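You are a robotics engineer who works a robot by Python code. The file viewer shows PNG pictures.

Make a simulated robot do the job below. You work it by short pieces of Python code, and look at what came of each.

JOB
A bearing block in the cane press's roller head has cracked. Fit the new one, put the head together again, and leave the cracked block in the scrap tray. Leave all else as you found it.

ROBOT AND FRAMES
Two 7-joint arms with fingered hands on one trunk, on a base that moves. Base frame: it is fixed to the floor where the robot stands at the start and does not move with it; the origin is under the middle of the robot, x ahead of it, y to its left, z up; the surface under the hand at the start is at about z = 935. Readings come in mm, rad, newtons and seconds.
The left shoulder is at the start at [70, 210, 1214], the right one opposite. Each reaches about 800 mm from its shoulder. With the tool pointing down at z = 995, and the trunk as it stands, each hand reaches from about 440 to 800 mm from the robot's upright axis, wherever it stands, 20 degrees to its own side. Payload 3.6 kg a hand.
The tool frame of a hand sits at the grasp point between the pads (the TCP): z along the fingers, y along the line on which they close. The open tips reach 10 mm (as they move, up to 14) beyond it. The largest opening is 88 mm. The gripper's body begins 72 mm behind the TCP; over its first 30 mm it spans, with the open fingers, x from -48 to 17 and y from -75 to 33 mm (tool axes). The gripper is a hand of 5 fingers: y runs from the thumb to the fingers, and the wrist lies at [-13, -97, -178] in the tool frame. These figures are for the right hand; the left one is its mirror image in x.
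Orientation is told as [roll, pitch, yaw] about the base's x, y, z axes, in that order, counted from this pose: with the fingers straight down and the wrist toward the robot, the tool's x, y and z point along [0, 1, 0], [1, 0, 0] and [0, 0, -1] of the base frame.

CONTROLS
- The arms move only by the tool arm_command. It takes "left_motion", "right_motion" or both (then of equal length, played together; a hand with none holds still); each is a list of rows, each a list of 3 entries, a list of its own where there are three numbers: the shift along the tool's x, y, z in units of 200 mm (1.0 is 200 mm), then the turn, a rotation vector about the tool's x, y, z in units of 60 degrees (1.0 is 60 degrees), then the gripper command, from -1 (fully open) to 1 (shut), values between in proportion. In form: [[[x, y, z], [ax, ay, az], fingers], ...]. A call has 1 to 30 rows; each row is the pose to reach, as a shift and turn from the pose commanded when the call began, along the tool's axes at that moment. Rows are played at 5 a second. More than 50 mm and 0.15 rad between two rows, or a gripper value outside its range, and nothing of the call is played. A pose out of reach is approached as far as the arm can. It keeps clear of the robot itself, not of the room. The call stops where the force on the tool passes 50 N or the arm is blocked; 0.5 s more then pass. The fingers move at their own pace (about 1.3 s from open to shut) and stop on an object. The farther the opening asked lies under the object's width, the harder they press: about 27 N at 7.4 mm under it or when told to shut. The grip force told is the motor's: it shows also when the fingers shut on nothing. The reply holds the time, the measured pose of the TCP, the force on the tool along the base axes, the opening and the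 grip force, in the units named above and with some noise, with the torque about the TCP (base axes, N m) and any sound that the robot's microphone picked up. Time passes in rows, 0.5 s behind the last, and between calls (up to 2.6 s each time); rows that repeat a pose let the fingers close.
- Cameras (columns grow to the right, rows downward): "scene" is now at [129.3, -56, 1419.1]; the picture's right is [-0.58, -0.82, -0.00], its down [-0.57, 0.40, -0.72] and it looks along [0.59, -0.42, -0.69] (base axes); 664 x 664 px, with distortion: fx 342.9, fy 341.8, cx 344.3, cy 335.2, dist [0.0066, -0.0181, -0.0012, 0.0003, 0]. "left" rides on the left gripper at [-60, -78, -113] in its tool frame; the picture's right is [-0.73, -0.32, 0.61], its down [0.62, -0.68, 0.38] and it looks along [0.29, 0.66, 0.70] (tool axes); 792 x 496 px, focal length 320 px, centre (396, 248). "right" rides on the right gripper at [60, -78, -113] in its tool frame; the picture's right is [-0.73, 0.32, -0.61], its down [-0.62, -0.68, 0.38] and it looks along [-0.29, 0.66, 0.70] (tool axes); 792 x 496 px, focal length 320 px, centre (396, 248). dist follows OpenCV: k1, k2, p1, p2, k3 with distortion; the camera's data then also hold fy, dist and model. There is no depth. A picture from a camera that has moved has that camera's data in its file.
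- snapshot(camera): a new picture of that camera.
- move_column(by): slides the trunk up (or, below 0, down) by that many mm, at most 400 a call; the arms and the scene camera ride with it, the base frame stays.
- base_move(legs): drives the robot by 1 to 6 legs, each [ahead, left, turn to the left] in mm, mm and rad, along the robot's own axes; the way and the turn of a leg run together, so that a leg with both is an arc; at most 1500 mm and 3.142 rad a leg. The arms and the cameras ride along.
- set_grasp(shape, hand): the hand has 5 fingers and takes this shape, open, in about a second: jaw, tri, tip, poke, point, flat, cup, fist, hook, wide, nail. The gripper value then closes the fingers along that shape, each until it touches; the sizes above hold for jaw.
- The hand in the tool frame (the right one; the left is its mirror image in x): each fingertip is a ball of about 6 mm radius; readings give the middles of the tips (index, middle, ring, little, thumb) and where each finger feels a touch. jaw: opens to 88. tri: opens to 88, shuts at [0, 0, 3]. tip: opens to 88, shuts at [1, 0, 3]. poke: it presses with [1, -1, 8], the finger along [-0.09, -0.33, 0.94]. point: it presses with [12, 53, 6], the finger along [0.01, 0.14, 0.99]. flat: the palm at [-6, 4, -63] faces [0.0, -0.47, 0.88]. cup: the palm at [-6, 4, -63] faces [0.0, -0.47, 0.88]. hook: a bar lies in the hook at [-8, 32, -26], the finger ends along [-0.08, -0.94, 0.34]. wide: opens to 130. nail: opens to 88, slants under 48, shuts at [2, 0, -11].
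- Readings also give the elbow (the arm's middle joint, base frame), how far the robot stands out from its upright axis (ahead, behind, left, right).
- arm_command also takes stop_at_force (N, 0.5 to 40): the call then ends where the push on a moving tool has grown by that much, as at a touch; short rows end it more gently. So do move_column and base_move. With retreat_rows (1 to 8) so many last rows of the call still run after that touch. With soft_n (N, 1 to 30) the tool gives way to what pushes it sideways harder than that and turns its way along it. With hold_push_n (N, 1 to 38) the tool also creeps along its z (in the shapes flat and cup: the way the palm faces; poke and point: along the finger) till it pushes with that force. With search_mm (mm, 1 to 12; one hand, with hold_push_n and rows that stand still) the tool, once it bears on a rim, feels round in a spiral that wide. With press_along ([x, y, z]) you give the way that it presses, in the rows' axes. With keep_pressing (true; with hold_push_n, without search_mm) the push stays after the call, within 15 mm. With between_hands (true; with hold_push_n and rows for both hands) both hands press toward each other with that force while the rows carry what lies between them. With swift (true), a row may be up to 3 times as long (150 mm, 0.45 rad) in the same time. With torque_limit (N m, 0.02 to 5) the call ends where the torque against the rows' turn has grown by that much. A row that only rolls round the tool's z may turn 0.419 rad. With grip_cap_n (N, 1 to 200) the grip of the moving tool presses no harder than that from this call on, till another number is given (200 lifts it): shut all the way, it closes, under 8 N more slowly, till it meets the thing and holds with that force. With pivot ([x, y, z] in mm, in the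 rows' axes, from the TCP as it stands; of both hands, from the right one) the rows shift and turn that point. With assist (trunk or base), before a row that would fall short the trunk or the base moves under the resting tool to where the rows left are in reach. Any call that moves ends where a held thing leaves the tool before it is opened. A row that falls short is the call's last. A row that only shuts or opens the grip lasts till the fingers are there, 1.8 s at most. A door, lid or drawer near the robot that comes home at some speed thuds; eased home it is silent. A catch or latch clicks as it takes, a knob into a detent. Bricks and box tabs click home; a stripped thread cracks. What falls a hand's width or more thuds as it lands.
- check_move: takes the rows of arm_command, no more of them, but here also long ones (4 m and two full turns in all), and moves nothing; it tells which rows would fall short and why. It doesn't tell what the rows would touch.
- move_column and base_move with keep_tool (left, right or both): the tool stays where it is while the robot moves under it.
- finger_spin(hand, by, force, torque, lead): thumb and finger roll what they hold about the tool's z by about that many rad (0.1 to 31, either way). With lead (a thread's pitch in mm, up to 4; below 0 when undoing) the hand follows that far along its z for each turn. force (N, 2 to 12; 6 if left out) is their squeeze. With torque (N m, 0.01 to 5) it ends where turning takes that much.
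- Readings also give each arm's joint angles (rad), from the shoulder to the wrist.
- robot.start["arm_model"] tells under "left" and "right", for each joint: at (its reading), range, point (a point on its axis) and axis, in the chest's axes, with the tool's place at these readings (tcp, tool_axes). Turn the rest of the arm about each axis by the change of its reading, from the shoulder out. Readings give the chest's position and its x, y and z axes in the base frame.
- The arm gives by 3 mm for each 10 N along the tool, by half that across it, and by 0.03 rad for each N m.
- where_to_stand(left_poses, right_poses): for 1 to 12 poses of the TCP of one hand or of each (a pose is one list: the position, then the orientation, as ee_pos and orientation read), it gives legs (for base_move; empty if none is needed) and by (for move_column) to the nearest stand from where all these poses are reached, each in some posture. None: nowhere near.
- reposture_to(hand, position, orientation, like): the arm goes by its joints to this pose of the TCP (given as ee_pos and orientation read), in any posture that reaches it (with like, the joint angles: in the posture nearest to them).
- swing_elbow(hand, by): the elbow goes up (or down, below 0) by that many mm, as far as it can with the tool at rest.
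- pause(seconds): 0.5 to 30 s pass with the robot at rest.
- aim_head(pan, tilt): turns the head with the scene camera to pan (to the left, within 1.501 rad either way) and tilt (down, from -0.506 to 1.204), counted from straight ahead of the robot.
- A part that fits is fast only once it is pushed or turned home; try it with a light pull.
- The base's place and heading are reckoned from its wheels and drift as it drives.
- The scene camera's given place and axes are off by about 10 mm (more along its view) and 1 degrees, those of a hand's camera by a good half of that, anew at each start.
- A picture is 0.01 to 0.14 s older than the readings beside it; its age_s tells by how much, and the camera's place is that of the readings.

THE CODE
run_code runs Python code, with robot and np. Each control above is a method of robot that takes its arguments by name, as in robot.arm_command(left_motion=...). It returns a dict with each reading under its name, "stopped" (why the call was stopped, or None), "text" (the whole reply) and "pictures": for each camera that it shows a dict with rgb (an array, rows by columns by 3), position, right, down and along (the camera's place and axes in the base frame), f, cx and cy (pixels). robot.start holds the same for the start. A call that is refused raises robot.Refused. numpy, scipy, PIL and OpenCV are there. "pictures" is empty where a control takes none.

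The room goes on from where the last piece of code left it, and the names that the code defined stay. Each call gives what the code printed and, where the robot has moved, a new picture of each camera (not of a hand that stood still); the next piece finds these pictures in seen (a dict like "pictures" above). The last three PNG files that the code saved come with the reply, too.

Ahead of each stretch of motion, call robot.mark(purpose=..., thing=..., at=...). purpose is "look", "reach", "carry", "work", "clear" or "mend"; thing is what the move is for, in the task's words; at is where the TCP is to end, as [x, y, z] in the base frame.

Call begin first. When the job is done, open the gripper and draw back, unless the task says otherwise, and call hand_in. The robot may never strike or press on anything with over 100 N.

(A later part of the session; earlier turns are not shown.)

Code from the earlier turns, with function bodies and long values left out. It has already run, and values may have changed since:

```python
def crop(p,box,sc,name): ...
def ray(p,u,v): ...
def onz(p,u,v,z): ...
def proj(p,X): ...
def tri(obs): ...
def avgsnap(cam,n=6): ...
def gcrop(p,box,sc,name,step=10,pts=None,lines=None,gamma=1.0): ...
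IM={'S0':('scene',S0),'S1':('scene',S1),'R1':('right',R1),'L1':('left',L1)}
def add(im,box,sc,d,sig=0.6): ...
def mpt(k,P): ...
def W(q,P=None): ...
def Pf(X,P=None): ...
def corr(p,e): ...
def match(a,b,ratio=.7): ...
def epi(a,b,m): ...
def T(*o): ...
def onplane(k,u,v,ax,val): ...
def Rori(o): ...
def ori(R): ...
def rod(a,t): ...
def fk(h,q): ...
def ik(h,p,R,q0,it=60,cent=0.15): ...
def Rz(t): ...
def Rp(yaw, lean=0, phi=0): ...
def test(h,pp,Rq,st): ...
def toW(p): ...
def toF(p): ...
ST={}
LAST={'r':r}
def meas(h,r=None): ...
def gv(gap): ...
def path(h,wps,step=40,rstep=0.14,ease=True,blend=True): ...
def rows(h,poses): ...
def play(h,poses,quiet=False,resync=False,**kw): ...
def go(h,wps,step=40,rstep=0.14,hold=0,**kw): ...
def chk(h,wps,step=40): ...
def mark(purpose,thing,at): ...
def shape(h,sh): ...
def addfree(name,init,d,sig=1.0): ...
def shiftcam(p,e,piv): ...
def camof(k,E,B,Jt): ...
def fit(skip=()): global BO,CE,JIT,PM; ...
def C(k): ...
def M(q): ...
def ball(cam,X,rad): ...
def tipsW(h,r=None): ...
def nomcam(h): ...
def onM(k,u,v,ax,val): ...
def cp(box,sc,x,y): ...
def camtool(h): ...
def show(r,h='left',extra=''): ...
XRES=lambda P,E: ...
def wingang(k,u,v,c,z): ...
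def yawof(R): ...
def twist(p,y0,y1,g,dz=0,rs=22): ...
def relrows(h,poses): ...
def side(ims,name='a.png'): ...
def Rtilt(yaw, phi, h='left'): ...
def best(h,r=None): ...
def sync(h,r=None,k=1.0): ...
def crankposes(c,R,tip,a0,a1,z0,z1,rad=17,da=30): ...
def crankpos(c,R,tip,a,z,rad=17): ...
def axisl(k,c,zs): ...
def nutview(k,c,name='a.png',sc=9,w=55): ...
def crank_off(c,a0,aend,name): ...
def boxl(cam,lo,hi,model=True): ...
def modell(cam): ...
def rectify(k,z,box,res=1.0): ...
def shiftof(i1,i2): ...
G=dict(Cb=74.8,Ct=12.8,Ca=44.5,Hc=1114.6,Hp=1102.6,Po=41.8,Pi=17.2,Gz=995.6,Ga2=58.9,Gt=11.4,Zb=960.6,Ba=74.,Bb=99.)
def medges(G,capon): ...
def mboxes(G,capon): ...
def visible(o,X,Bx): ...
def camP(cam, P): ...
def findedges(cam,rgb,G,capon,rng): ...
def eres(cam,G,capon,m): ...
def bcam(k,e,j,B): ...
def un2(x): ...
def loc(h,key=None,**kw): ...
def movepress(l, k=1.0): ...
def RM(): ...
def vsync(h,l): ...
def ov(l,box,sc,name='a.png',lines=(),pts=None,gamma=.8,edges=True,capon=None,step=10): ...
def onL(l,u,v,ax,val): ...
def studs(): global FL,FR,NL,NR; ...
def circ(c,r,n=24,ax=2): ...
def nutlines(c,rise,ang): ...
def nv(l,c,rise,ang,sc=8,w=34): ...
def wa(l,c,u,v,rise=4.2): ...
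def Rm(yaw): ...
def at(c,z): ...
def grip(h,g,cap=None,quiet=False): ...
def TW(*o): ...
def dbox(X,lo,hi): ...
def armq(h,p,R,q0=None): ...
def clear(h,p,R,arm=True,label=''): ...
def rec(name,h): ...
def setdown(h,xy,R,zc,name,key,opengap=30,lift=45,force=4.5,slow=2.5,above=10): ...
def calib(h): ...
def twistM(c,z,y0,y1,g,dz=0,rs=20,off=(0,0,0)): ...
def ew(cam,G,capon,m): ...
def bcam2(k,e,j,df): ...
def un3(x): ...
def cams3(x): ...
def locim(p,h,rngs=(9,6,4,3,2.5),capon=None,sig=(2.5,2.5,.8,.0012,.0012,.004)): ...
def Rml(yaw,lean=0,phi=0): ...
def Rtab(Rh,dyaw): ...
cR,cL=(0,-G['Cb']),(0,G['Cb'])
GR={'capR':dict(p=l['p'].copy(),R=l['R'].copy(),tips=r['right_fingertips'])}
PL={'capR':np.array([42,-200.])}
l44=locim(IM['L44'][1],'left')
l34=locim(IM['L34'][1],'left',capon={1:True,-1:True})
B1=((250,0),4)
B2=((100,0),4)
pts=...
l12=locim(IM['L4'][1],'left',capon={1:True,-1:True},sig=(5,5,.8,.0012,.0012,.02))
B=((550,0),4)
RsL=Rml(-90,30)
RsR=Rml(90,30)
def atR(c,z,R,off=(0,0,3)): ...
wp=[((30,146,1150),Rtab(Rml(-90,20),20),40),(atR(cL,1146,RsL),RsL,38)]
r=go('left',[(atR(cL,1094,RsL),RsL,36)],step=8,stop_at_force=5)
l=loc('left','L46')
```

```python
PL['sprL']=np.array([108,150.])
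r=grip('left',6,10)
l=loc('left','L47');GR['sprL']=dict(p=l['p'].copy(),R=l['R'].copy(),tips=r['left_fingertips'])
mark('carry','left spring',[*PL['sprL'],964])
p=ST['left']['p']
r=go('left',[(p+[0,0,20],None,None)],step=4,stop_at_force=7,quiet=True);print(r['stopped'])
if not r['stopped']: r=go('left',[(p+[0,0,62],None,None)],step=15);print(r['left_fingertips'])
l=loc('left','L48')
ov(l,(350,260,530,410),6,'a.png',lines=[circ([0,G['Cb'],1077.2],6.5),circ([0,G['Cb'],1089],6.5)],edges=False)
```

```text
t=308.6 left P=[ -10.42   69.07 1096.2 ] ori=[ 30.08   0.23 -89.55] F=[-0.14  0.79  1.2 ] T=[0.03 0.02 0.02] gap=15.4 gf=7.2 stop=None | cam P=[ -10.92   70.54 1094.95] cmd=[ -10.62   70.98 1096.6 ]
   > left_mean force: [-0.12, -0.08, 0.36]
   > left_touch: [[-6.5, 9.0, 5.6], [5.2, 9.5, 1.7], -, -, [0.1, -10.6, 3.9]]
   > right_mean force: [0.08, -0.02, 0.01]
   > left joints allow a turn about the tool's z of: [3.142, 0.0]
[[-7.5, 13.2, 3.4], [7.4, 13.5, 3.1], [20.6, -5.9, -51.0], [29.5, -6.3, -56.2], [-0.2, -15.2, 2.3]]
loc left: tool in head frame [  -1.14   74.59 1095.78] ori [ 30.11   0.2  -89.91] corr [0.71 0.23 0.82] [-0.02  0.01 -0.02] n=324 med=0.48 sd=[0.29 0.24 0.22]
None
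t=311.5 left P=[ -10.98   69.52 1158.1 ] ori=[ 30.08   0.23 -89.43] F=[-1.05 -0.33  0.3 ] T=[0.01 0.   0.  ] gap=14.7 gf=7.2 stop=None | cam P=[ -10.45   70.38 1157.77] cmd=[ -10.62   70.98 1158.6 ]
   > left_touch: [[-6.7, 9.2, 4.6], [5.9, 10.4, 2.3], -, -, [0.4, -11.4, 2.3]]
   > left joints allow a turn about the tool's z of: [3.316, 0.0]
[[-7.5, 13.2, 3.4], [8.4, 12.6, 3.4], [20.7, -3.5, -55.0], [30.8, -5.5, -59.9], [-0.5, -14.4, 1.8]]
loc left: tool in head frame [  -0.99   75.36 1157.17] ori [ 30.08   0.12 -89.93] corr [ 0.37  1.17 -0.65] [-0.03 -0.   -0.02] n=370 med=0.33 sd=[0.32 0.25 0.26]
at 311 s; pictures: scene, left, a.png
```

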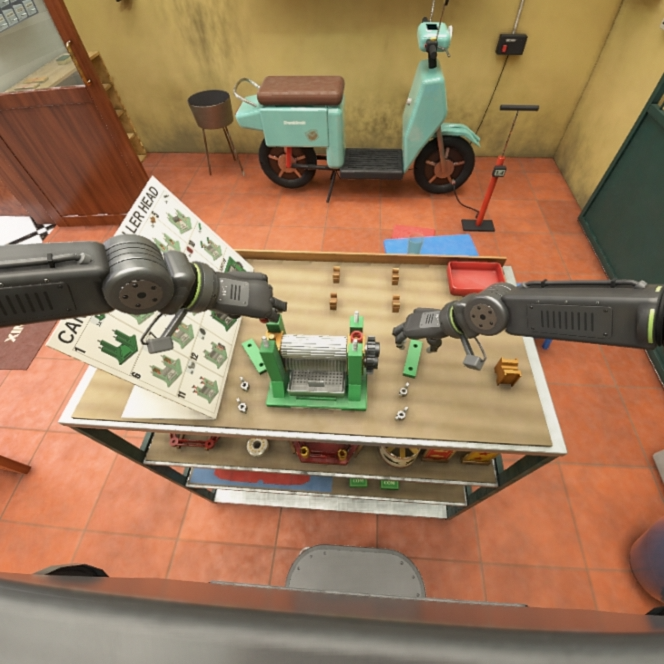

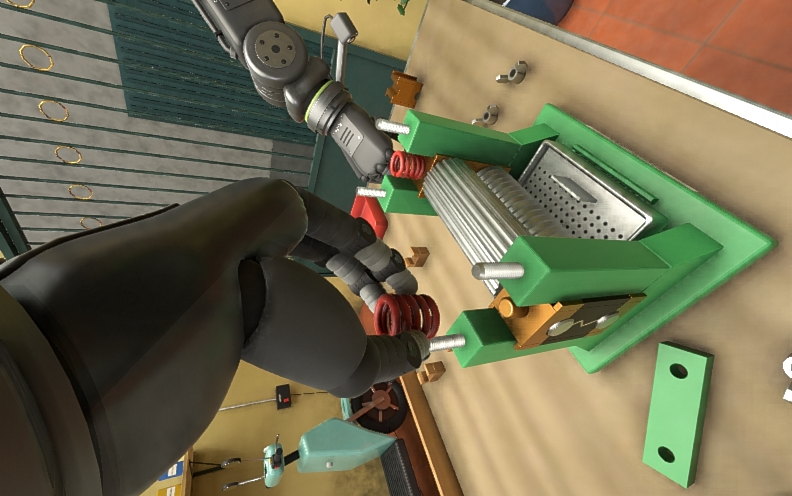

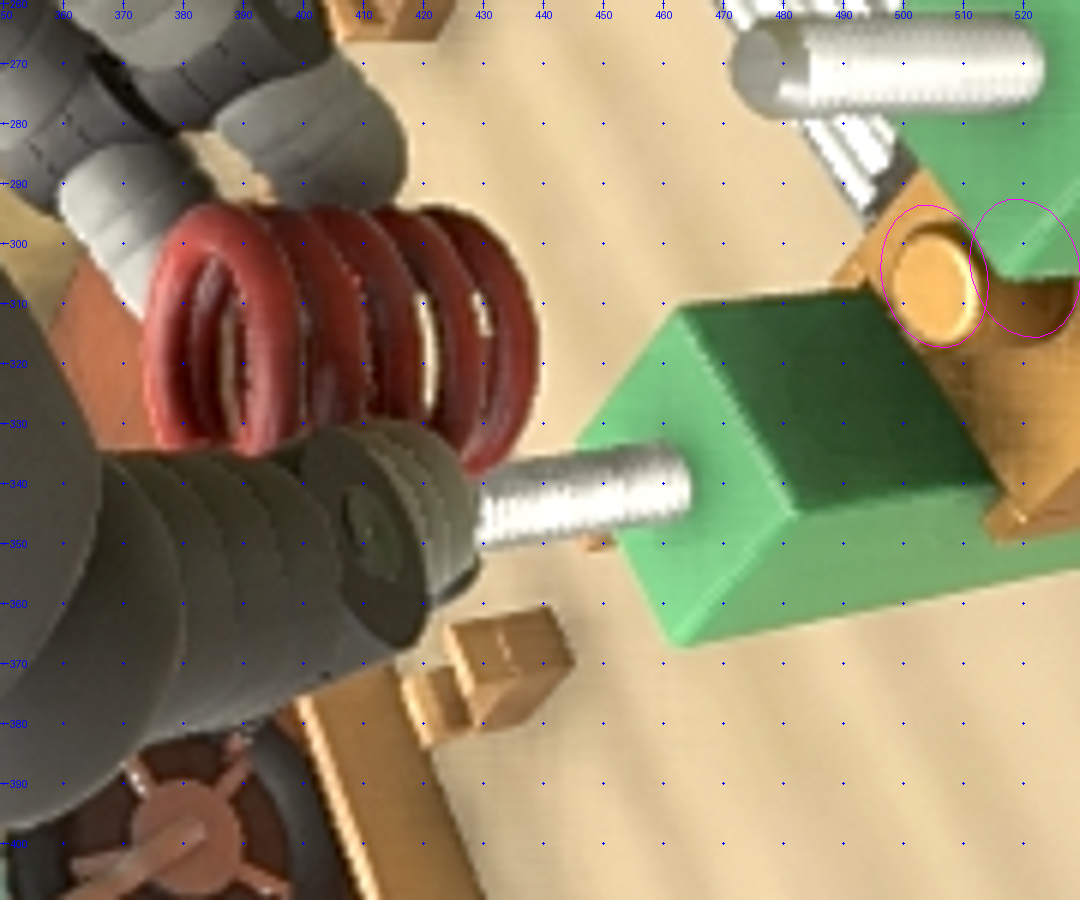

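```python
Rt=Rtab(RsL,35);clear('left',(*PL['sprL'],963),Rt);clear('left',(*PL['sprL'],1060),Rt)
r=go('left',[((40,125,1160),Rtab(RsL,15),None),((PL['sprL'][0]-5,PL['sprL'][1],1110),Rt,None),((*PL['sprL'],975),Rt,None)],step=40)
r=setdown('left',PL['sprL'],Rt,962,'left spring','sprL',opengap=38,lift=50)
IM['L49']=('left',avgsnap('left',1))
sync('right')
mark('reach','right spring',atR(cR,1094,RsR))
wp=[((35,-195,1150),Rtab(Rml(90,20),-10),40),(atR(cR,1146,RsR),RsR,38)];chk('right',wp)
r=go('right',wp,step=45)
l=loc('right','R16');vsync('right',l)
r=go('right',[(atR(cR,1094,RsR),RsR,36)],step=8,stop_at_force=5);print(r['right_fingertips'])
l=loc('right','R17')
ov(l,(320,210,500,390),6,'a.png',lines=[circ([0,-G['Cb'],1101],10.5)],edges=False)
```

```text
sheet 26(#14) head 34(#1) table 39(#6) ikerr 0.0 margin 0.94 elbow [-224.  314. 1277.]
 sheet 55(#14) head 43(#1) table 136(#6) ikerr 0.0 margin 0.84 elbow [-227.  344. 1337.]
t=314.6 left P=[108.44 149.87 974.3 ] ori=[ 30.08   0.11 -55.  ] F=[ 0.51  0.05 -0.5 ] T=[ 0.    0.   -0.02] gap=14.7 gf=6.4 stop=None | cam P=[109.82 150.85 974.9 ] cmd=[108. 150. 975.]
   > left_touch: [[-6.8, 9.1, 3.6], [5.9, 10.3, 1.5], -, -, [1.8, -11.3, 3.3]]
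   > left joints allow a turn about the tool's z of: [0.175, -2.793]
t=317.1 left P=[108.95 150.56 961.7 ] ori=[ 30.08   0.23 -55.  ] F=[-0.48 -0.47  0.1 ] T=[0.   0.03 0.  ] gap=15.7 gf=10.1 stop=stopped in row 10 (left hand): the force on the tool changed by as much as was asked; the commanded pose now lies on the row's line, as far along as the tool got | cam P=[110.16 150.92 962.2 ] cmd=[109.56 150.74 961.95]
   > left_touch: [[-6.4, 9.0, 3.6], [6.3, 8.7, 0.8], -, -, [-0.3, -10.2, 2.9]]
   > left joints allow a turn about the tool's z of: [0.175, -3.491]
   > stopped in row 10 (left hand): the force on the tool changed by as much as was asked; the commanded pose now lies on the row's line, as far along as the tool got
every row is in reach
right fingertips at the last pose, as now bent (base frame): [[490.0, -227.0, 1143.0], [501.0, -231.0, 1150.0], [480.0, -259.0, 1199.0], [484.0, -261.0, 1209.0], [480.0, -282.0, 1147.0]]
t=323.4 right P=[ -11.37  -77.85 1149.7 ] ori=[-29.79   0.11  90.59] F=[-0.19  0.26  0.7 ] T=[ 0.03 -0.01  0.01] gap=39.1 gf=0.1 stop=None | cam P=[  -9.41  -76.9  1149.43] cmd=[  -9.18  -78.76 1148.6 ]
   > right joints allow a turn about the tool's z of: [1.745, -0.349]
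loc right: tool in head frame [  -1.46  -73.17 1148.62] ori [-29.65  -0.02  89.97] corr [ 0.41 -0.34 -0.8 ] [0.07 0.06 0.05] n=288 med=0.54 sd=[0.37 0.27 0.28]
t=326.1 right P=[ -10.64  -79.83 1096.4 ] ori=[-30.19   0.11  90.65] F=[-0.35  0.1   0.1 ] T=[ 0.01 -0.01  0.03] gap=36.8 gf=0.0 stop=None | cam P=[  -9.31  -78.57 1095.67] cmd=[  -9.18  -78.76 1096.6 ]
   > right joints allow a turn about the tool's z of: [1.92, -0.349]
[[7.2, 23.4, 2.7], [-7.2, 24.2, 3.4], [-20.6, -6.7, -45.0], [-30.0, -7.3, -52.3], [0.4, -25.1, 1.9]]
loc right: tool in head frame [  -1.16  -75.5  1097.08] ori [-30.19   0.02  89.91] corr [ 0.61 -1.08  1.29] [0.12 0.03 0.06] n=240 med=0.51 sd=[0.37 0.28 0.25]
at 326 s; pictures: scene, right, left, a.png
```

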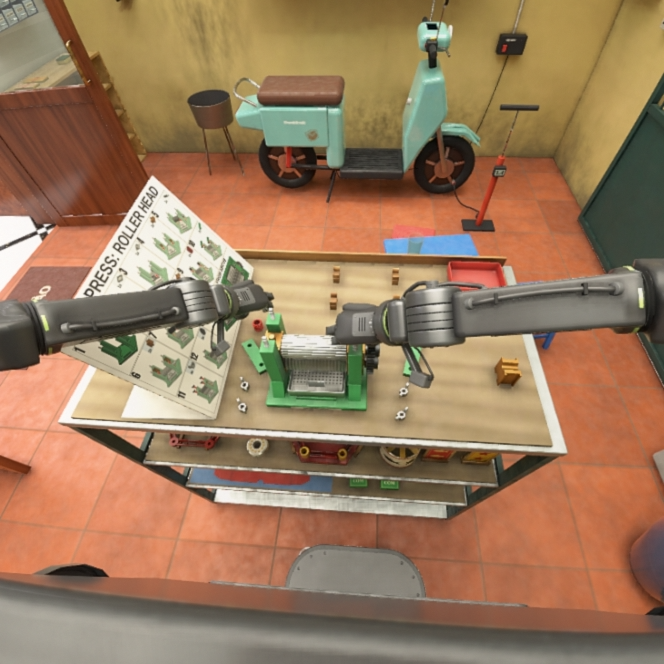

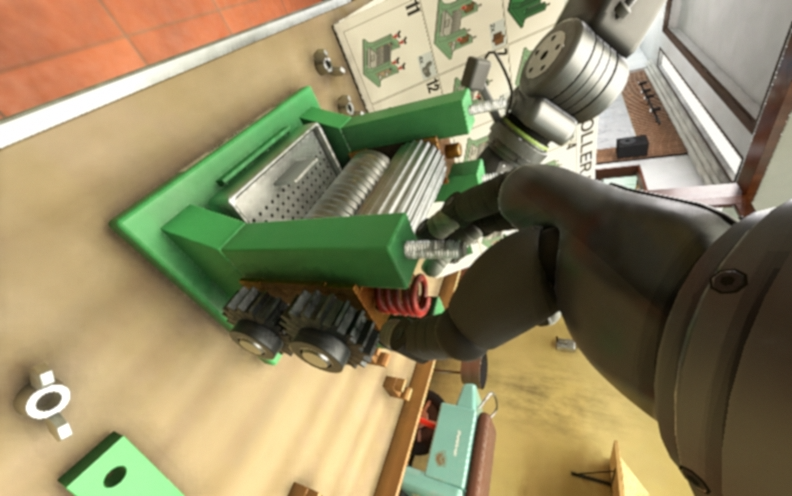

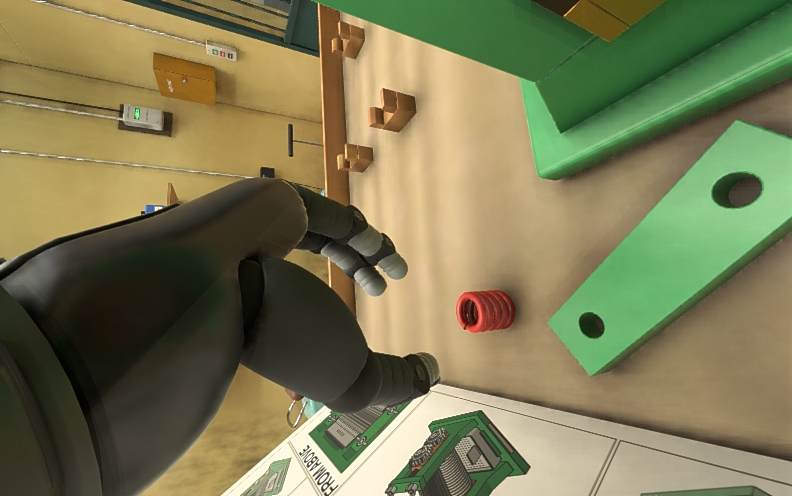

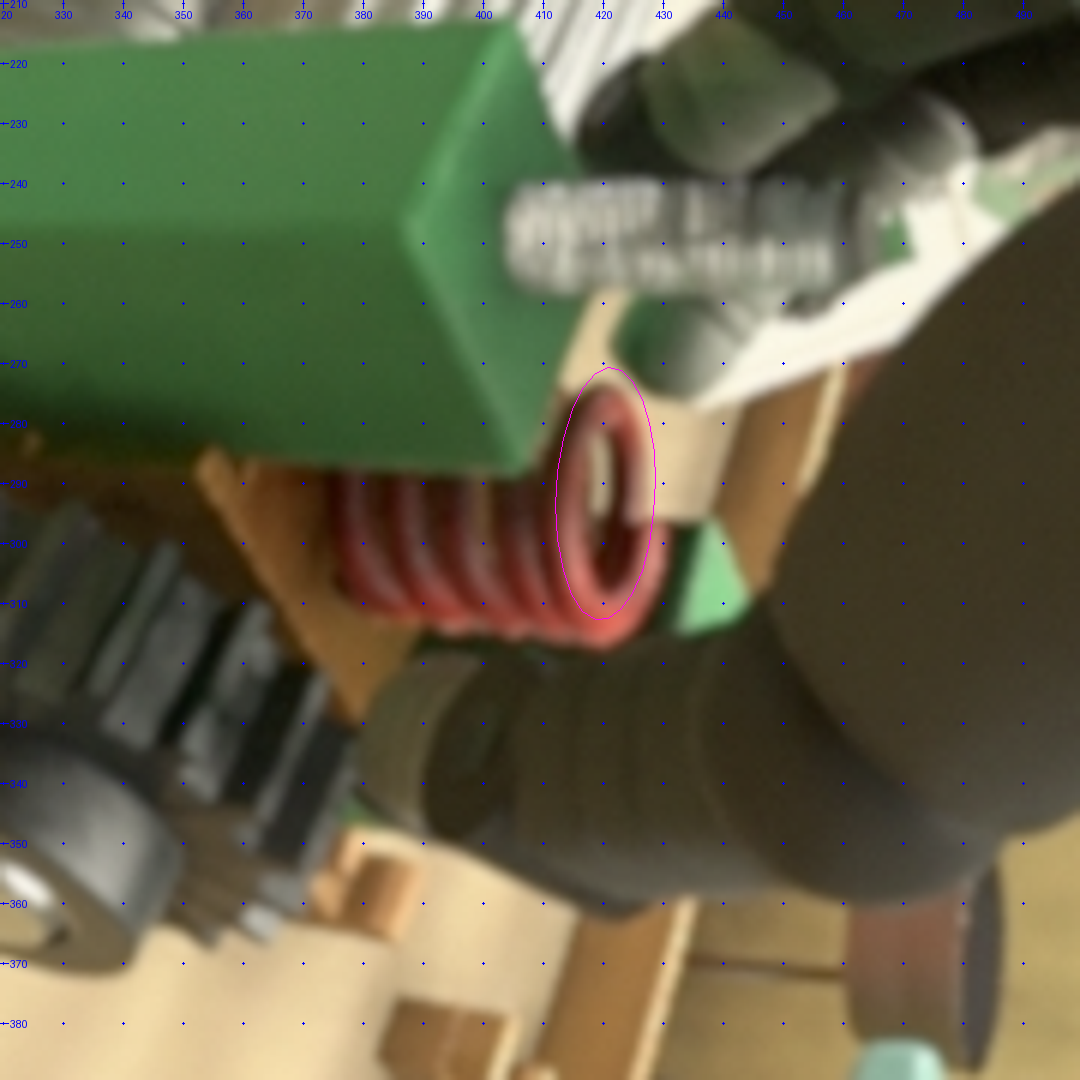

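```python
PL['sprR']=np.array([-30,-265.])
r=grip('right',6,10)
l=loc('right','R18');GR['sprR']=dict(p=l['p'].copy(),R=l['R'].copy(),tips=r['right_fingertips'])
mark('carry','right spring',[*PL['sprR'],964])
p=ST['right']['p']
r=go('right',[(p+[0,0,20],None,None)],step=4,stop_at_force=7);assert not r['stopped']
Rt=Rtab(RsR,-10);clear('right',(*PL['sprR'],963),Rt)
r=go('right',[(p+[0,0,45],None,None),(p+[0,-25,58],None,None),((PL['sprR'][0],PL['sprR'][1]+25,1100),Rt,None),((*PL['sprR'],975),Rt,None)],step=40)
r=setdown('right',PL['sprR'],Rt,963,'right spring','sprR',opengap=38,lift=55)
IM['R19']=('right',avgsnap('right',1))
```

```text
t=327.6 right P=[ -10.8   -79.67 1096.3 ] ori=[-30.08   0.11  90.65] F=[ 0.54 -0.04  0.6 ] T=[ 0.04 -0.01  0.01] gap=14.8 gf=9.7 stop=None | cam P=[  -9.39  -78.39 1095.63] cmd=[  -9.18  -78.76 1096.6 ]
   > left_mean force: [-0.16, -0.09, 0.08]
   > right_mean force: [-0.23, 0.06, 0.04]
   > right_touch: [[6.1, 8.7, 4.3], [-5.3, 10.6, 2.3], -, -, [0.4, -10.8, 2.9]]
   > right joints allow a turn about the tool's z of: [1.92, -0.349]
[[7.9, 11.5, 4.1], [-7.6, 12.9, 3.6], [-21.3, -6.0, -51.5], [-29.9, -7.2, -56.3], [0.3, -15.3, 2.0]]
loc right: tool in head frame [  -1.42  -75.4  1097.03] ori [-30.17   0.01  89.88] corr [ 0.38 -1.11  1.27] [0.12 0.03 0.03] n=263 med=0.71 sd=[0.36 0.26 0.25]
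t=329.2 right P=[ -10.48  -79.67 1116.5 ] ori=[-30.14   0.11  90.53] F=[-0.07 -0.13 -0.5 ] T=[-0.01 -0.01  0.  ] gap=14.8 gf=10.1 stop=None | cam P=[ -11.1   -78.94 1116.33] cmd=[  -9.18  -78.76 1116.6 ]
   > right_touch: [[5.5, 8.8, 3.9], [-6.3, 10.0, 1.4], -, -, [-0.3, -11.6, 2.9]]
   > right joints allow a turn about the tool's z of: [1.92, -0.349]
 sheet 414(#11) head 95(#11) table 39(#6) ikerr 0.0 margin 0.68 elbow [-256. -544. 1295.]
t=332.8 right P=[ -30.59 -265.73  974.6 ] ori=[-30.37   0.11  80.68] F=[-0.16  0.16 -0.7 ] T=[-0.   -0.02  0.01] gap=14.8 gf=9.6 stop=None | cam P=[ -29.26 -264.99  975.18] cmd=[ -30. -265.  975.]
   > right_touch: [[5.1, 8.9, 4.0], [-6.5, 10.1, 1.6], -, -, [0.2, -10.7, 3.1]]
   > right joints allow a turn about the tool's z of: [2.793, -0.524]
t=335.0 right P=[ -29.11 -264.43  962.6 ] ori=[-30.25   0.11  80.68] F=[-0.11  0.7  -0.5 ] T=[-0.   -0.02  0.03] gap=14.7 gf=9.9 stop=stopped in row 8 (right hand): the force on the tool changed by as much as was asked; the commanded pose now lies on the row's line, as far along as the tool got | cam P=[ -28.81 -265.59  963.79] cmd=[ -28.96 -265.01  963.19]
   > right_touch: [[6.3, 8.9, 3.5], [-6.2, 10.8, 2.0], -, -, [-0.3, -10.6, 3.4]]
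   > right joints allow a turn about the tool's z of: [2.793, -0.524]
   > stopped in row 8 (right hand): the force on the tool changed by as much as was asked; the commanded pose now lies on the row's line, as far along as the tool got
at 338 s; pictures: scene, right
```

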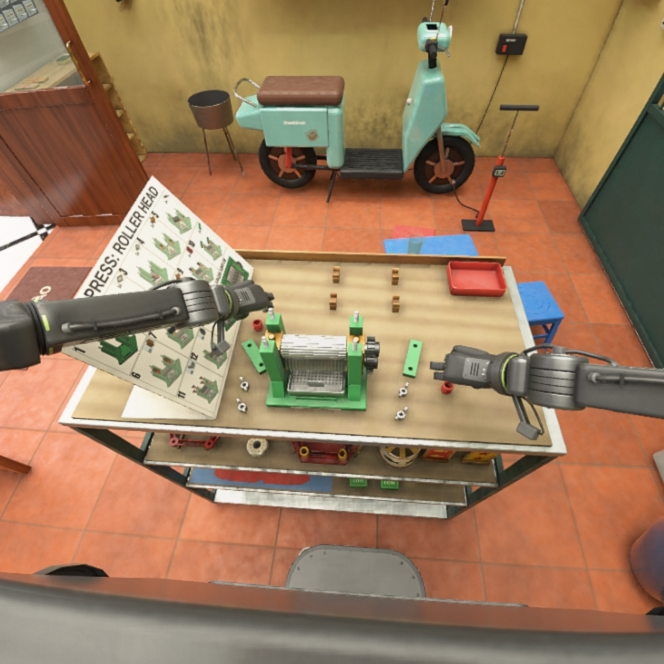

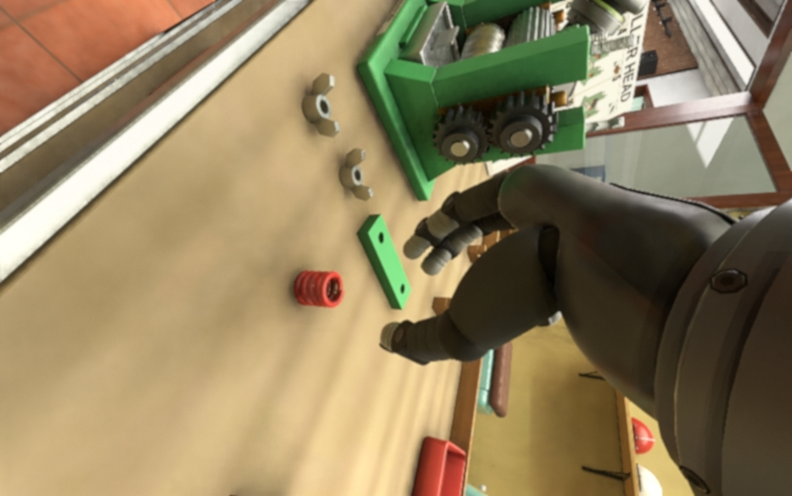

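```python
mark('reach','left top block',atR(cL,1085,RsL))
shape('left','tip')
wp=[((100,140,1110),Rtab(RsL,28),50),((40,105,1158),Rtab(RsL,10),28),(atR(cL,1146,RsL),RsL,20)];chk('left',wp)
r=go('left',wp,step=45)
l=loc('left','L50');vsync('left',l)
r=go('left',[(atR(cL,1102,RsL),RsL,20)],step=10,stop_at_force=5);print(r['left_fingertips'])
l=loc('left','L51')
def tipsP(h,l,r=None): return l['p']+np.array((r or LAST['r'])[h+'_fingertips'])@l['R'].T
print(tipsP('left',l))
ov(l,(320,230,500,410),6,'a.png',lines=[circ([0,G['Cb'],1089],5),circ([0,G['Cb'],1077.2],6)],edges=False)
IM['R20']=('right',avgsnap('right',1));gcrop(IM['R20'][1],(480,0,720,180),4,'b.png',step=0,gamma=.7)
```

```text
[[0.0, 49.2, 1.1], [8.5, -2.8, -36.9], [21.8, -6.3, -46.4], [30.9, -7.0, -51.5], [-0.4, -50.6, 0.9]] 81.5
every row is in reach
left fingertips at the last pose, as now bent (base frame): [[516.0, -160.0, 1149.0], [519.0, -106.0, 1187.0], [526.0, -106.0, 1202.0], [531.0, -107.0, 1210.0], [544.0, -66.0, 1149.0]]
t=341.6 left P=[ -11.81   69.48 1149.3 ] ori=[ 30.19   0.06 -89.37] F=[-0.48 -0.47 -0.8 ] T=[ 0.03 -0.01  0.  ] gap=21.6 gf=10.1 stop=None | cam P=[ -11.76   70.39 1151.23] cmd=[ -10.62   70.98 1148.6 ]
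   > left joints allow a turn about the tool's z of: [3.316, 0.0]
loc left: tool in head frame [  -1.97   74.94 1150.4 ] ori [ 30.2   -0.02 -89.79] corr [ 0.64  0.61 -0.84] [-0.02  0.01  0.03] n=370 med=0.32 sd=[0.32 0.23 0.25]
t=344.0 left P=[ -12.18   69.99 1105.7 ] ori=[ 30.08  -0.06 -89.78] F=[-0.07 -0.13  0.5 ] T=[0.03 0.01 0.01] gap=17.0 gf=0.1 stop=None | cam P=[ -11.26   70.47 1105.76] cmd=[ -10.62   70.98 1104.6 ]
   > left joints allow a turn about the tool's z of: [0.0, 0.0]
[[0.0, 14.9, 3.1], [6.9, -2.4, -40.6], [21.8, -6.5, -46.8], [30.7, -6.7, -51.9], [-0.1, -16.7, 2.2]]
loc left: tool in head frame [  -1.77   74.18 1104.98] ori [ 30.08  -0.   -90.27] corr [ 0.44 -0.14 -0.72] [ 0.01  0.03 -0.03] n=349 med=0.34 sd=[0.29 0.24 0.23]
[[  -0.29   59.27 1102.29]
 [ -16.14   76.65 1143.57]
 [  -6.33   80.7  1156.4 ]
 [  -1.18   80.88 1165.27]
 [  -0.67   90.87 1103.02]]
at 344 s; pictures: scene, left, a.png, b.png
```

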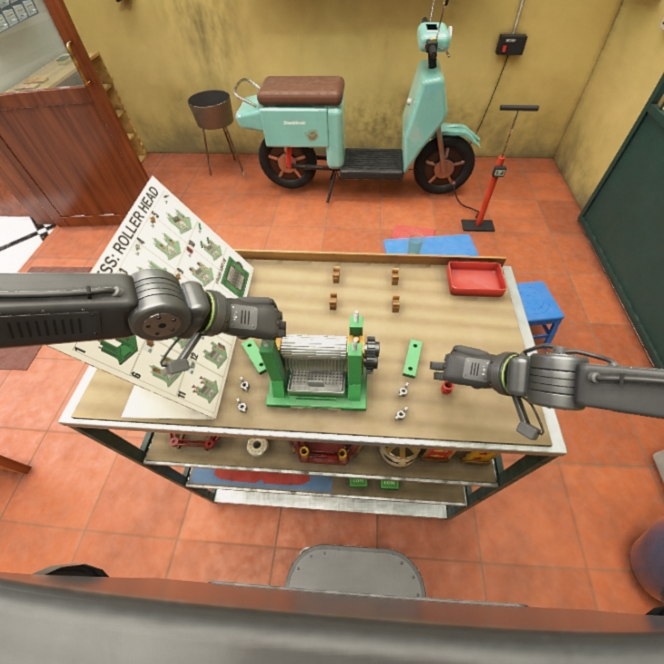

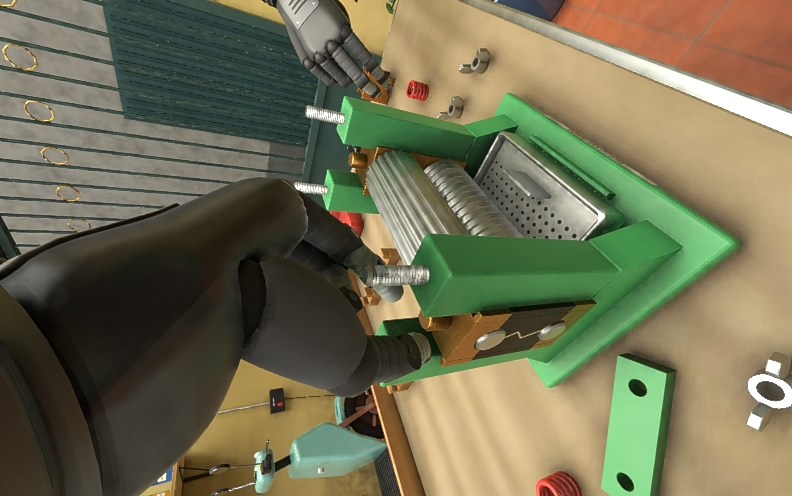

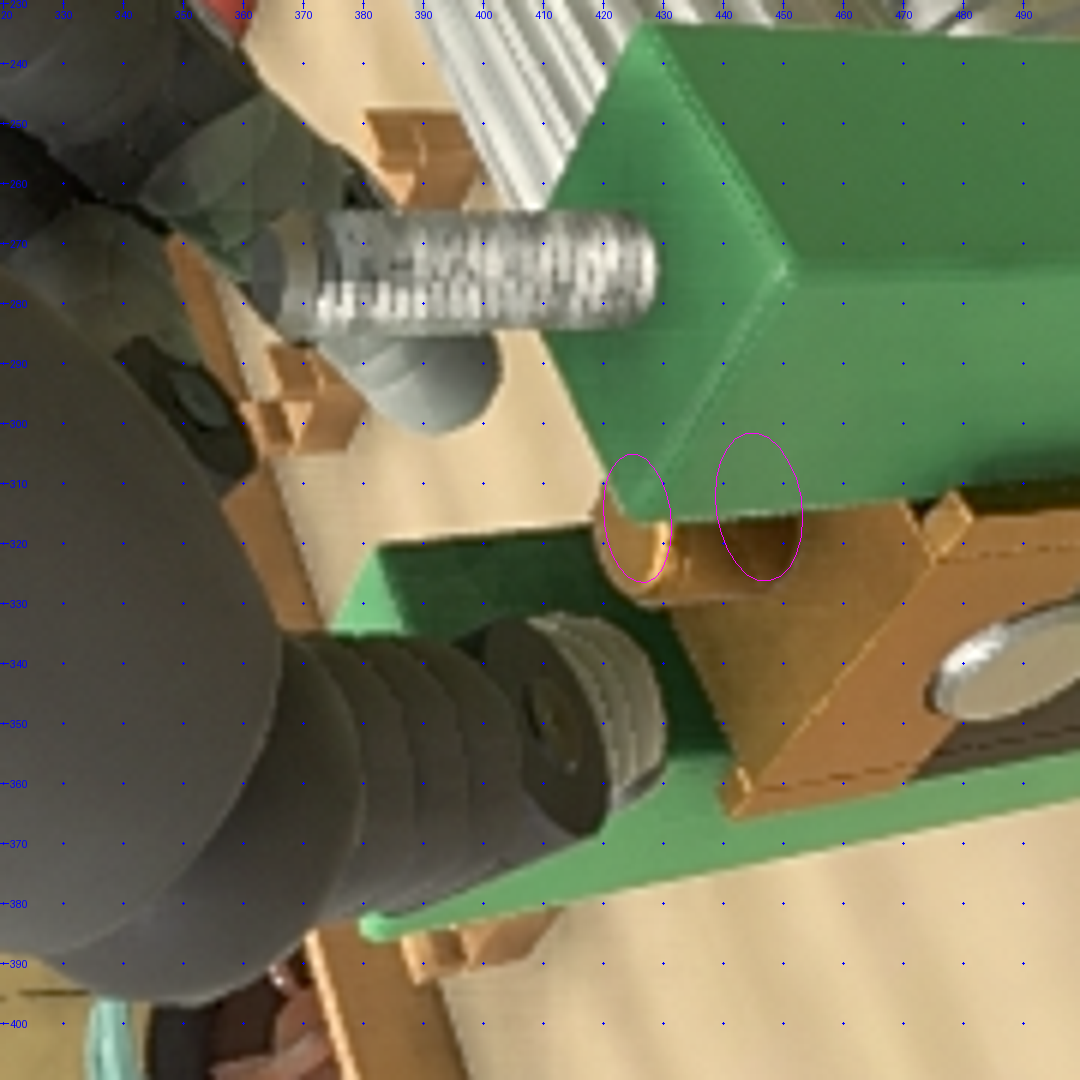

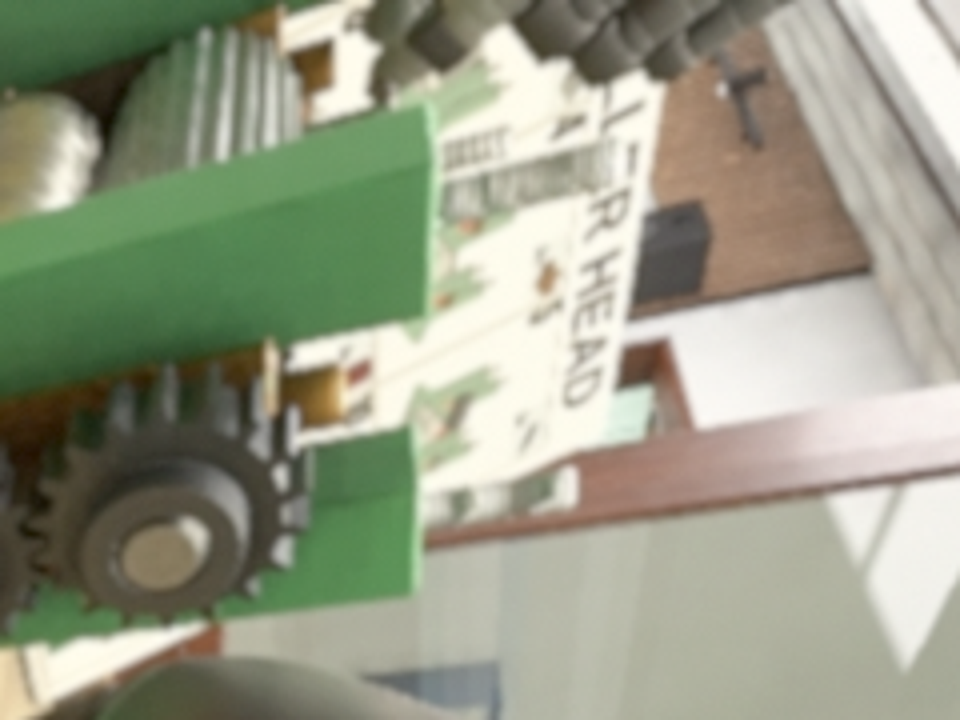

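```python
vsync('left',l)
pT=atR((0.3,G['Cb']+.4),1085,RsL)
r=go('left',[(atR((0.3,G['Cb']+.4),1098,RsL),RsL,16),(pT,RsL,16)],step=3,stop_at_force=4.5);print(r['left_fingertips'])
l=loc('left','L52');print(tipsP('left',l)[[0,4]])
ov(l,(340,250,480,390),7,'a.png',edges=False)
```

```text
t=346.1 left P=[ -12.48   70.63 1088.2 ] ori=[ 29.56  -0.11 -89.55] F=[0.65 1.25 2.1 ] T=[-0.02 -0.01  0.01] gap=15.1 gf=0.0 stop=None | cam P=[ -12.36   72.34 1088.31] cmd=[ -10.33   71.38 1087.6 ]
   > left_touch: [[-2.7, 17.7, 5.6], -, -, -, -]
   > left joints allow a turn about the tool's z of: [0.0, 0.0]
[[0.2, 12.7, 2.7], [6.9, -2.4, -40.6], [21.8, -6.5, -46.8], [30.7, -6.7, -51.9], [0.3, -15.3, 2.6]]
loc left: tool in head frame [  -2.13   75.92 1088.46] ori [ 29.54  -0.09 -89.93] corr [ 1.17 -0.24  0.16] [-0.02  0.02 -0.04] n=325 med=0.34 sd=[0.29 0.23 0.22]
[[  -0.6    63.21 1086.23]
 [  -0.6    91.21 1086.32]]
at 346 s; pictures: scene, left, a.png
```

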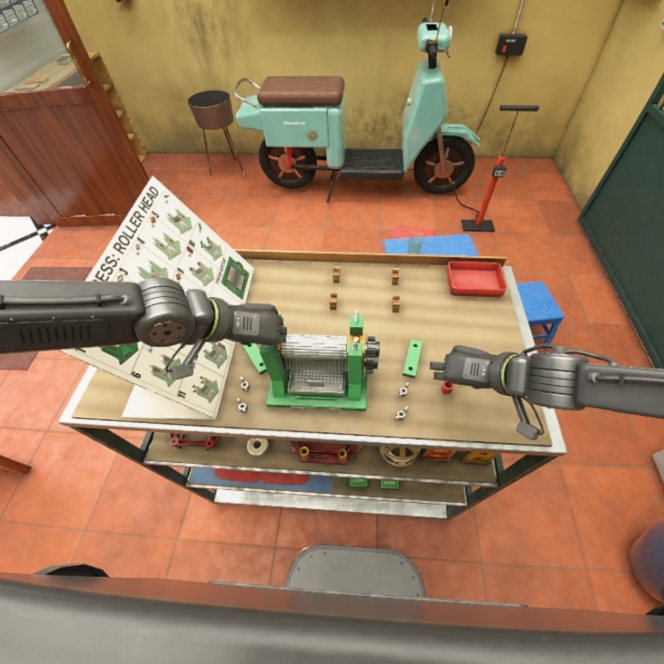

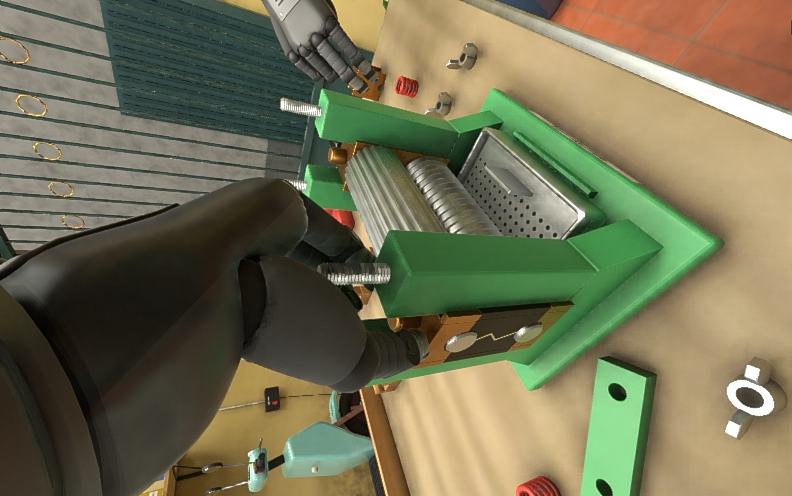

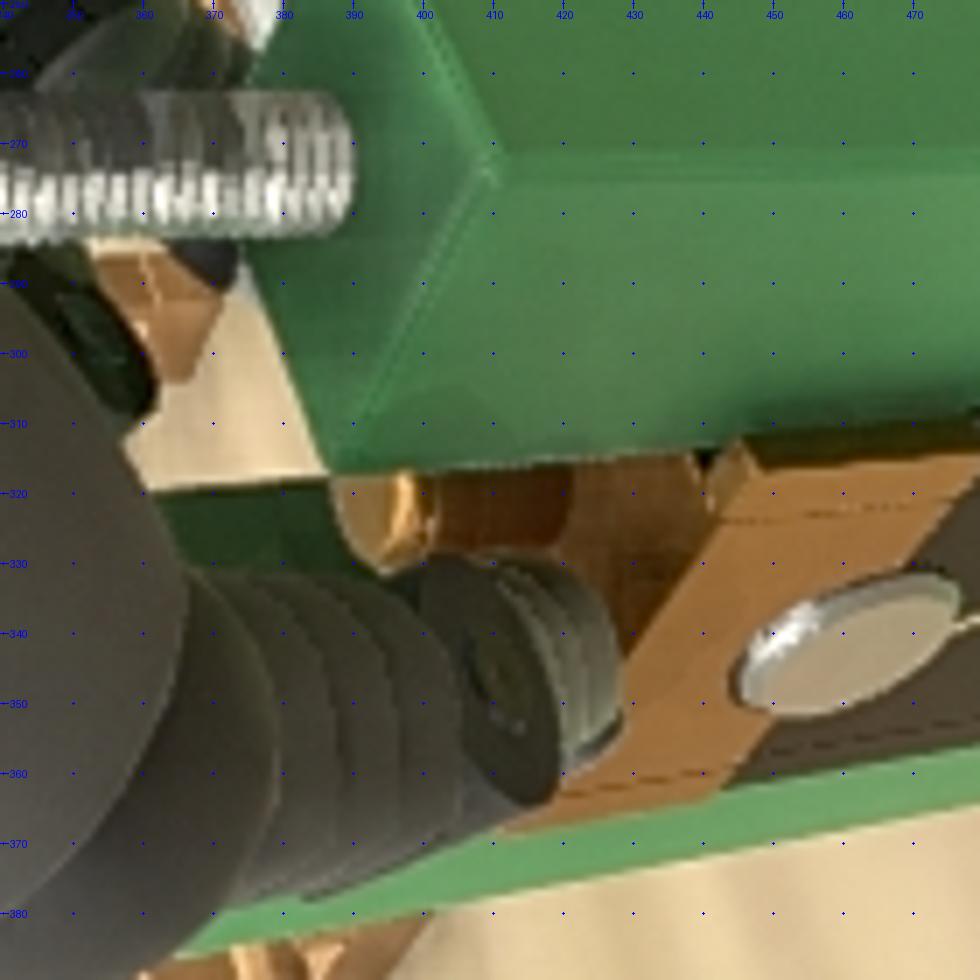

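```python
p=ST['left']['p']+[.6,-.8,-1.6]
r=play('left',[(ST['left']['p']+[.3,-.4,0],RsL,11),(p,RsL,11)],stop_at_force=6)
r=grip('left',0,12)
l=loc('left','L53');print(tipsP('left',l)[[0,4]]);GR['topL']=dict(p=l['p'].copy(),R=l['R'].copy(),tips=r['left_fingertips'])
ov(l,(340,250,480,390),7,'a.png',edges=False)
```

```text
t=347.2 left P=[ -11.5    70.83 1087.1 ] ori=[ 29.56   0.   -89.43] F=[-1.2   1.82  4.  ] T=[-0.03 -0.02  0.01] gap=11.6 gf=6.1 stop=None | cam P=[ -11.54   70.48 1088.19] cmd=[  -9.73   70.58 1086.  ]
   > left_touch: [[-0.7, 7.9, 4.9], -, -, -, [0.0, -7.9, 3.6]]
   > left joints allow a turn about the tool's z of: [0.0, 0.0]
t=347.7 left P=[ -11.4    70.86 1086.8 ] ori=[ 29.56   0.   -89.55] F=[-1.5   0.79  2.6 ] T=[-0.   -0.02  0.02] gap=12.1 gf=12.4 stop=None | cam P=[ -11.45   70.48 1087.87] cmd=[  -9.73   70.58 1086.  ]
   > left_mean force: [-0.86, 2.15, 4.22]
   > left_touch: [[0.1, 5.5, 2.6], -, -, -, [-0.2, -8.5, 4.0]]
   > right_mean force: [-0.08, 0.24, -0.05]
   > left joints allow a turn about the tool's z of: [0.0, 0.0]
[[-1.5, 8.5, 2.3], [6.5, -1.6, -49.0], [21.0, -5.7, -53.2], [31.0, -5.0, -58.3], [-0.3, -10.7, 1.8]]
loc left: tool in head frame [  -1.6    75.16 1087.75] ori [ 29.59  -0.   -89.95] corr [ 0.86  0.89 -0.03] [ 0.04  0.03 -0.08] n=326 med=0.38 sd=[0.29 0.23 0.23]
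[[  -1.76   66.66 1085.01]
 [  -0.98   85.86 1086.04]]
at 348 s; pictures: scene, a.png
```

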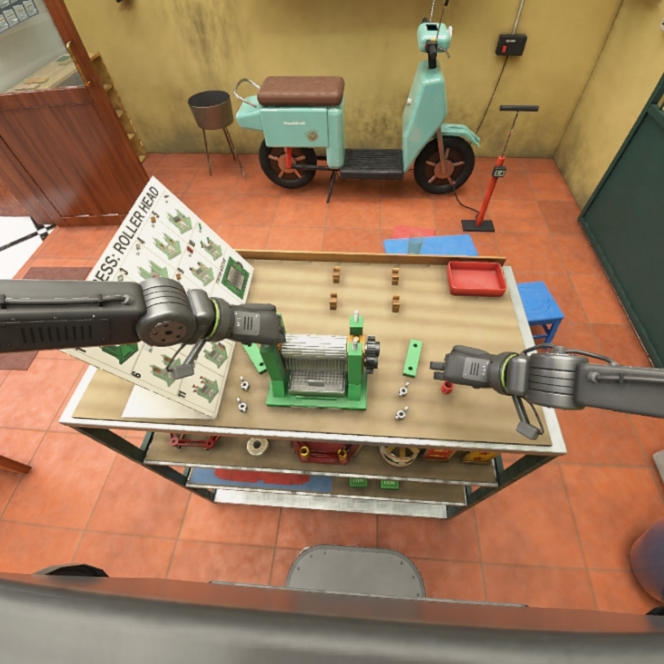

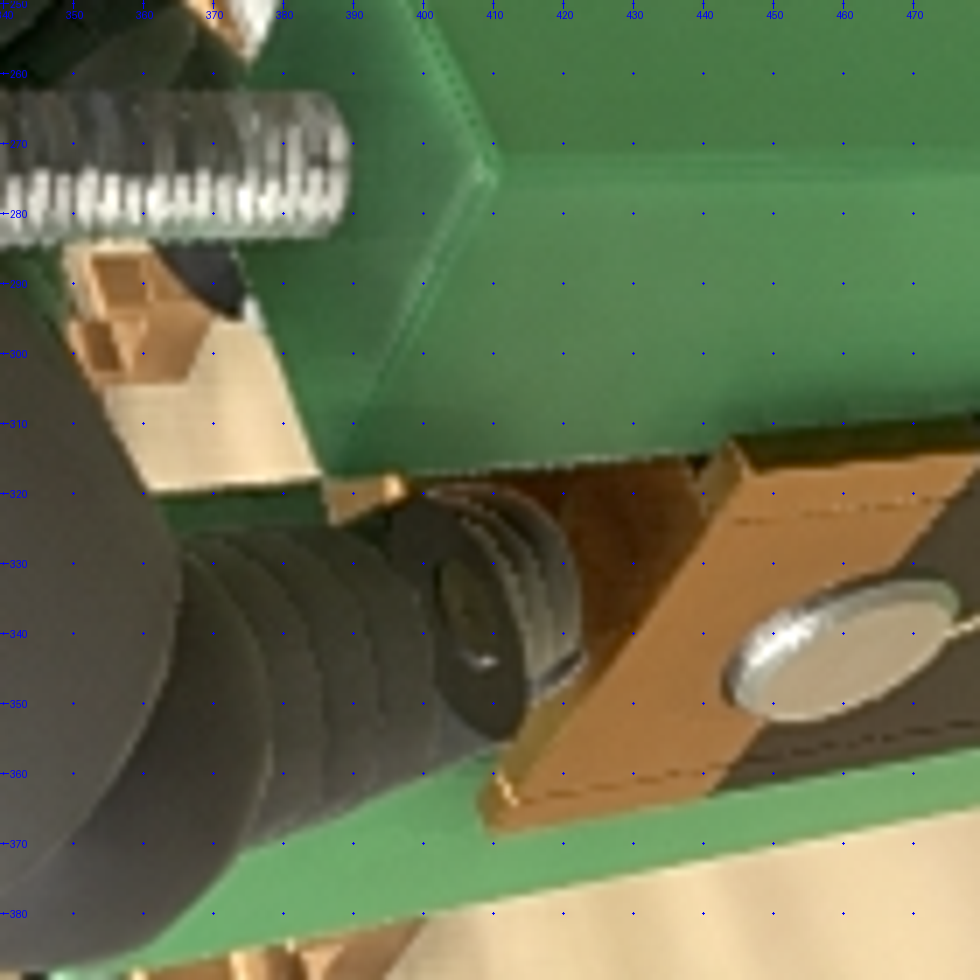

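```python
PL['topL']=np.array([165,120.])
mark('carry','left top block',[*PL['topL'],972])
p=ST['left']['p']+[-.3,.6,0]
r=go('left',[(p+[0,0,6],None,None)],step=2,hold=2);print(r['left_fingertips'])
r=go('left',[(p+[0,0,54],None,None)],step=4.5,stop_at_force=6,hold=2);print(r['left_fingertips'])
l=loc('left','L54');print(tipsP('left',l)[[0,4]])
ov(l,(340,240,520,400),6,'a.png',edges=False)
```

```text
t=349.2 left P=[ -11.44   70.32 1091.4 ] ori=[ 29.51   0.   -89.6 ] F=[-0.61 -0.4  -2.6 ] T=[ 0.01  0.   -0.02] gap=10.7 gf=5.7 stop=None | cam P=[ -10.24   70.78 1092.05] cmd=[ -10.03   71.18 1092.  ]
   > left_mean force: [-0.88, 0.64, -1.76]
   > left_touch: [[0.3, 7.2, 1.9], -, -, -, [-0.1, -4.9, 3.4]]
   > right_mean force: [0.05, 0.3, 0.3]
   > left joints allow a turn about the tool's z of: [0.0, 0.0]
[[-1.1, 11.3, 3.8], [6.5, -1.6, -49.0], [20.7, -3.4, -54.8], [31.9, -3.9, -59.3], [-1.4, -9.7, 2.0]]
t=352.4 left P=[ -10.6    69.96 1139.8 ] ori=[ 29.51   0.   -89.6 ] F=[-0.1  -0.03 -1.5 ] T=[ 0.    0.03 -0.02] gap=10.8 gf=12.5 stop=None | cam P=[ -10.56   69.98 1140.14] cmd=[ -10.03   71.18 1140.  ]
   > left_mean force: [-0.21, 0.4, -1.36]
   > left_touch: [[-0.6, 6.4, 3.1], -, -, -, [0.5, -5.7, 2.2]]
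   > right_mean force: [0.09, -0.41, -0.29]
   > left joints allow a turn about the tool's z of: [3.316, 0.0]
[[-1.8, 9.5, 2.5], [6.5, -1.6, -49.0], [20.7, -3.4, -54.8], [31.9, -3.9, -59.3], [0.7, -8.6, 2.9]]
loc left: tool in head frame [   0.11   74.77 1139.91] ori [ 29.46  -0.04 -89.94] corr [ 1.62  1.02 -0.25] [-0.05  0.02 -0.04] n=341 med=0.31 sd=[0.33 0.24 0.26]
[[  -0.21   65.26 1136.86]
 [   2.14   83.37 1137.73]]
at 352 s; pictures: scene, left, a.png
```

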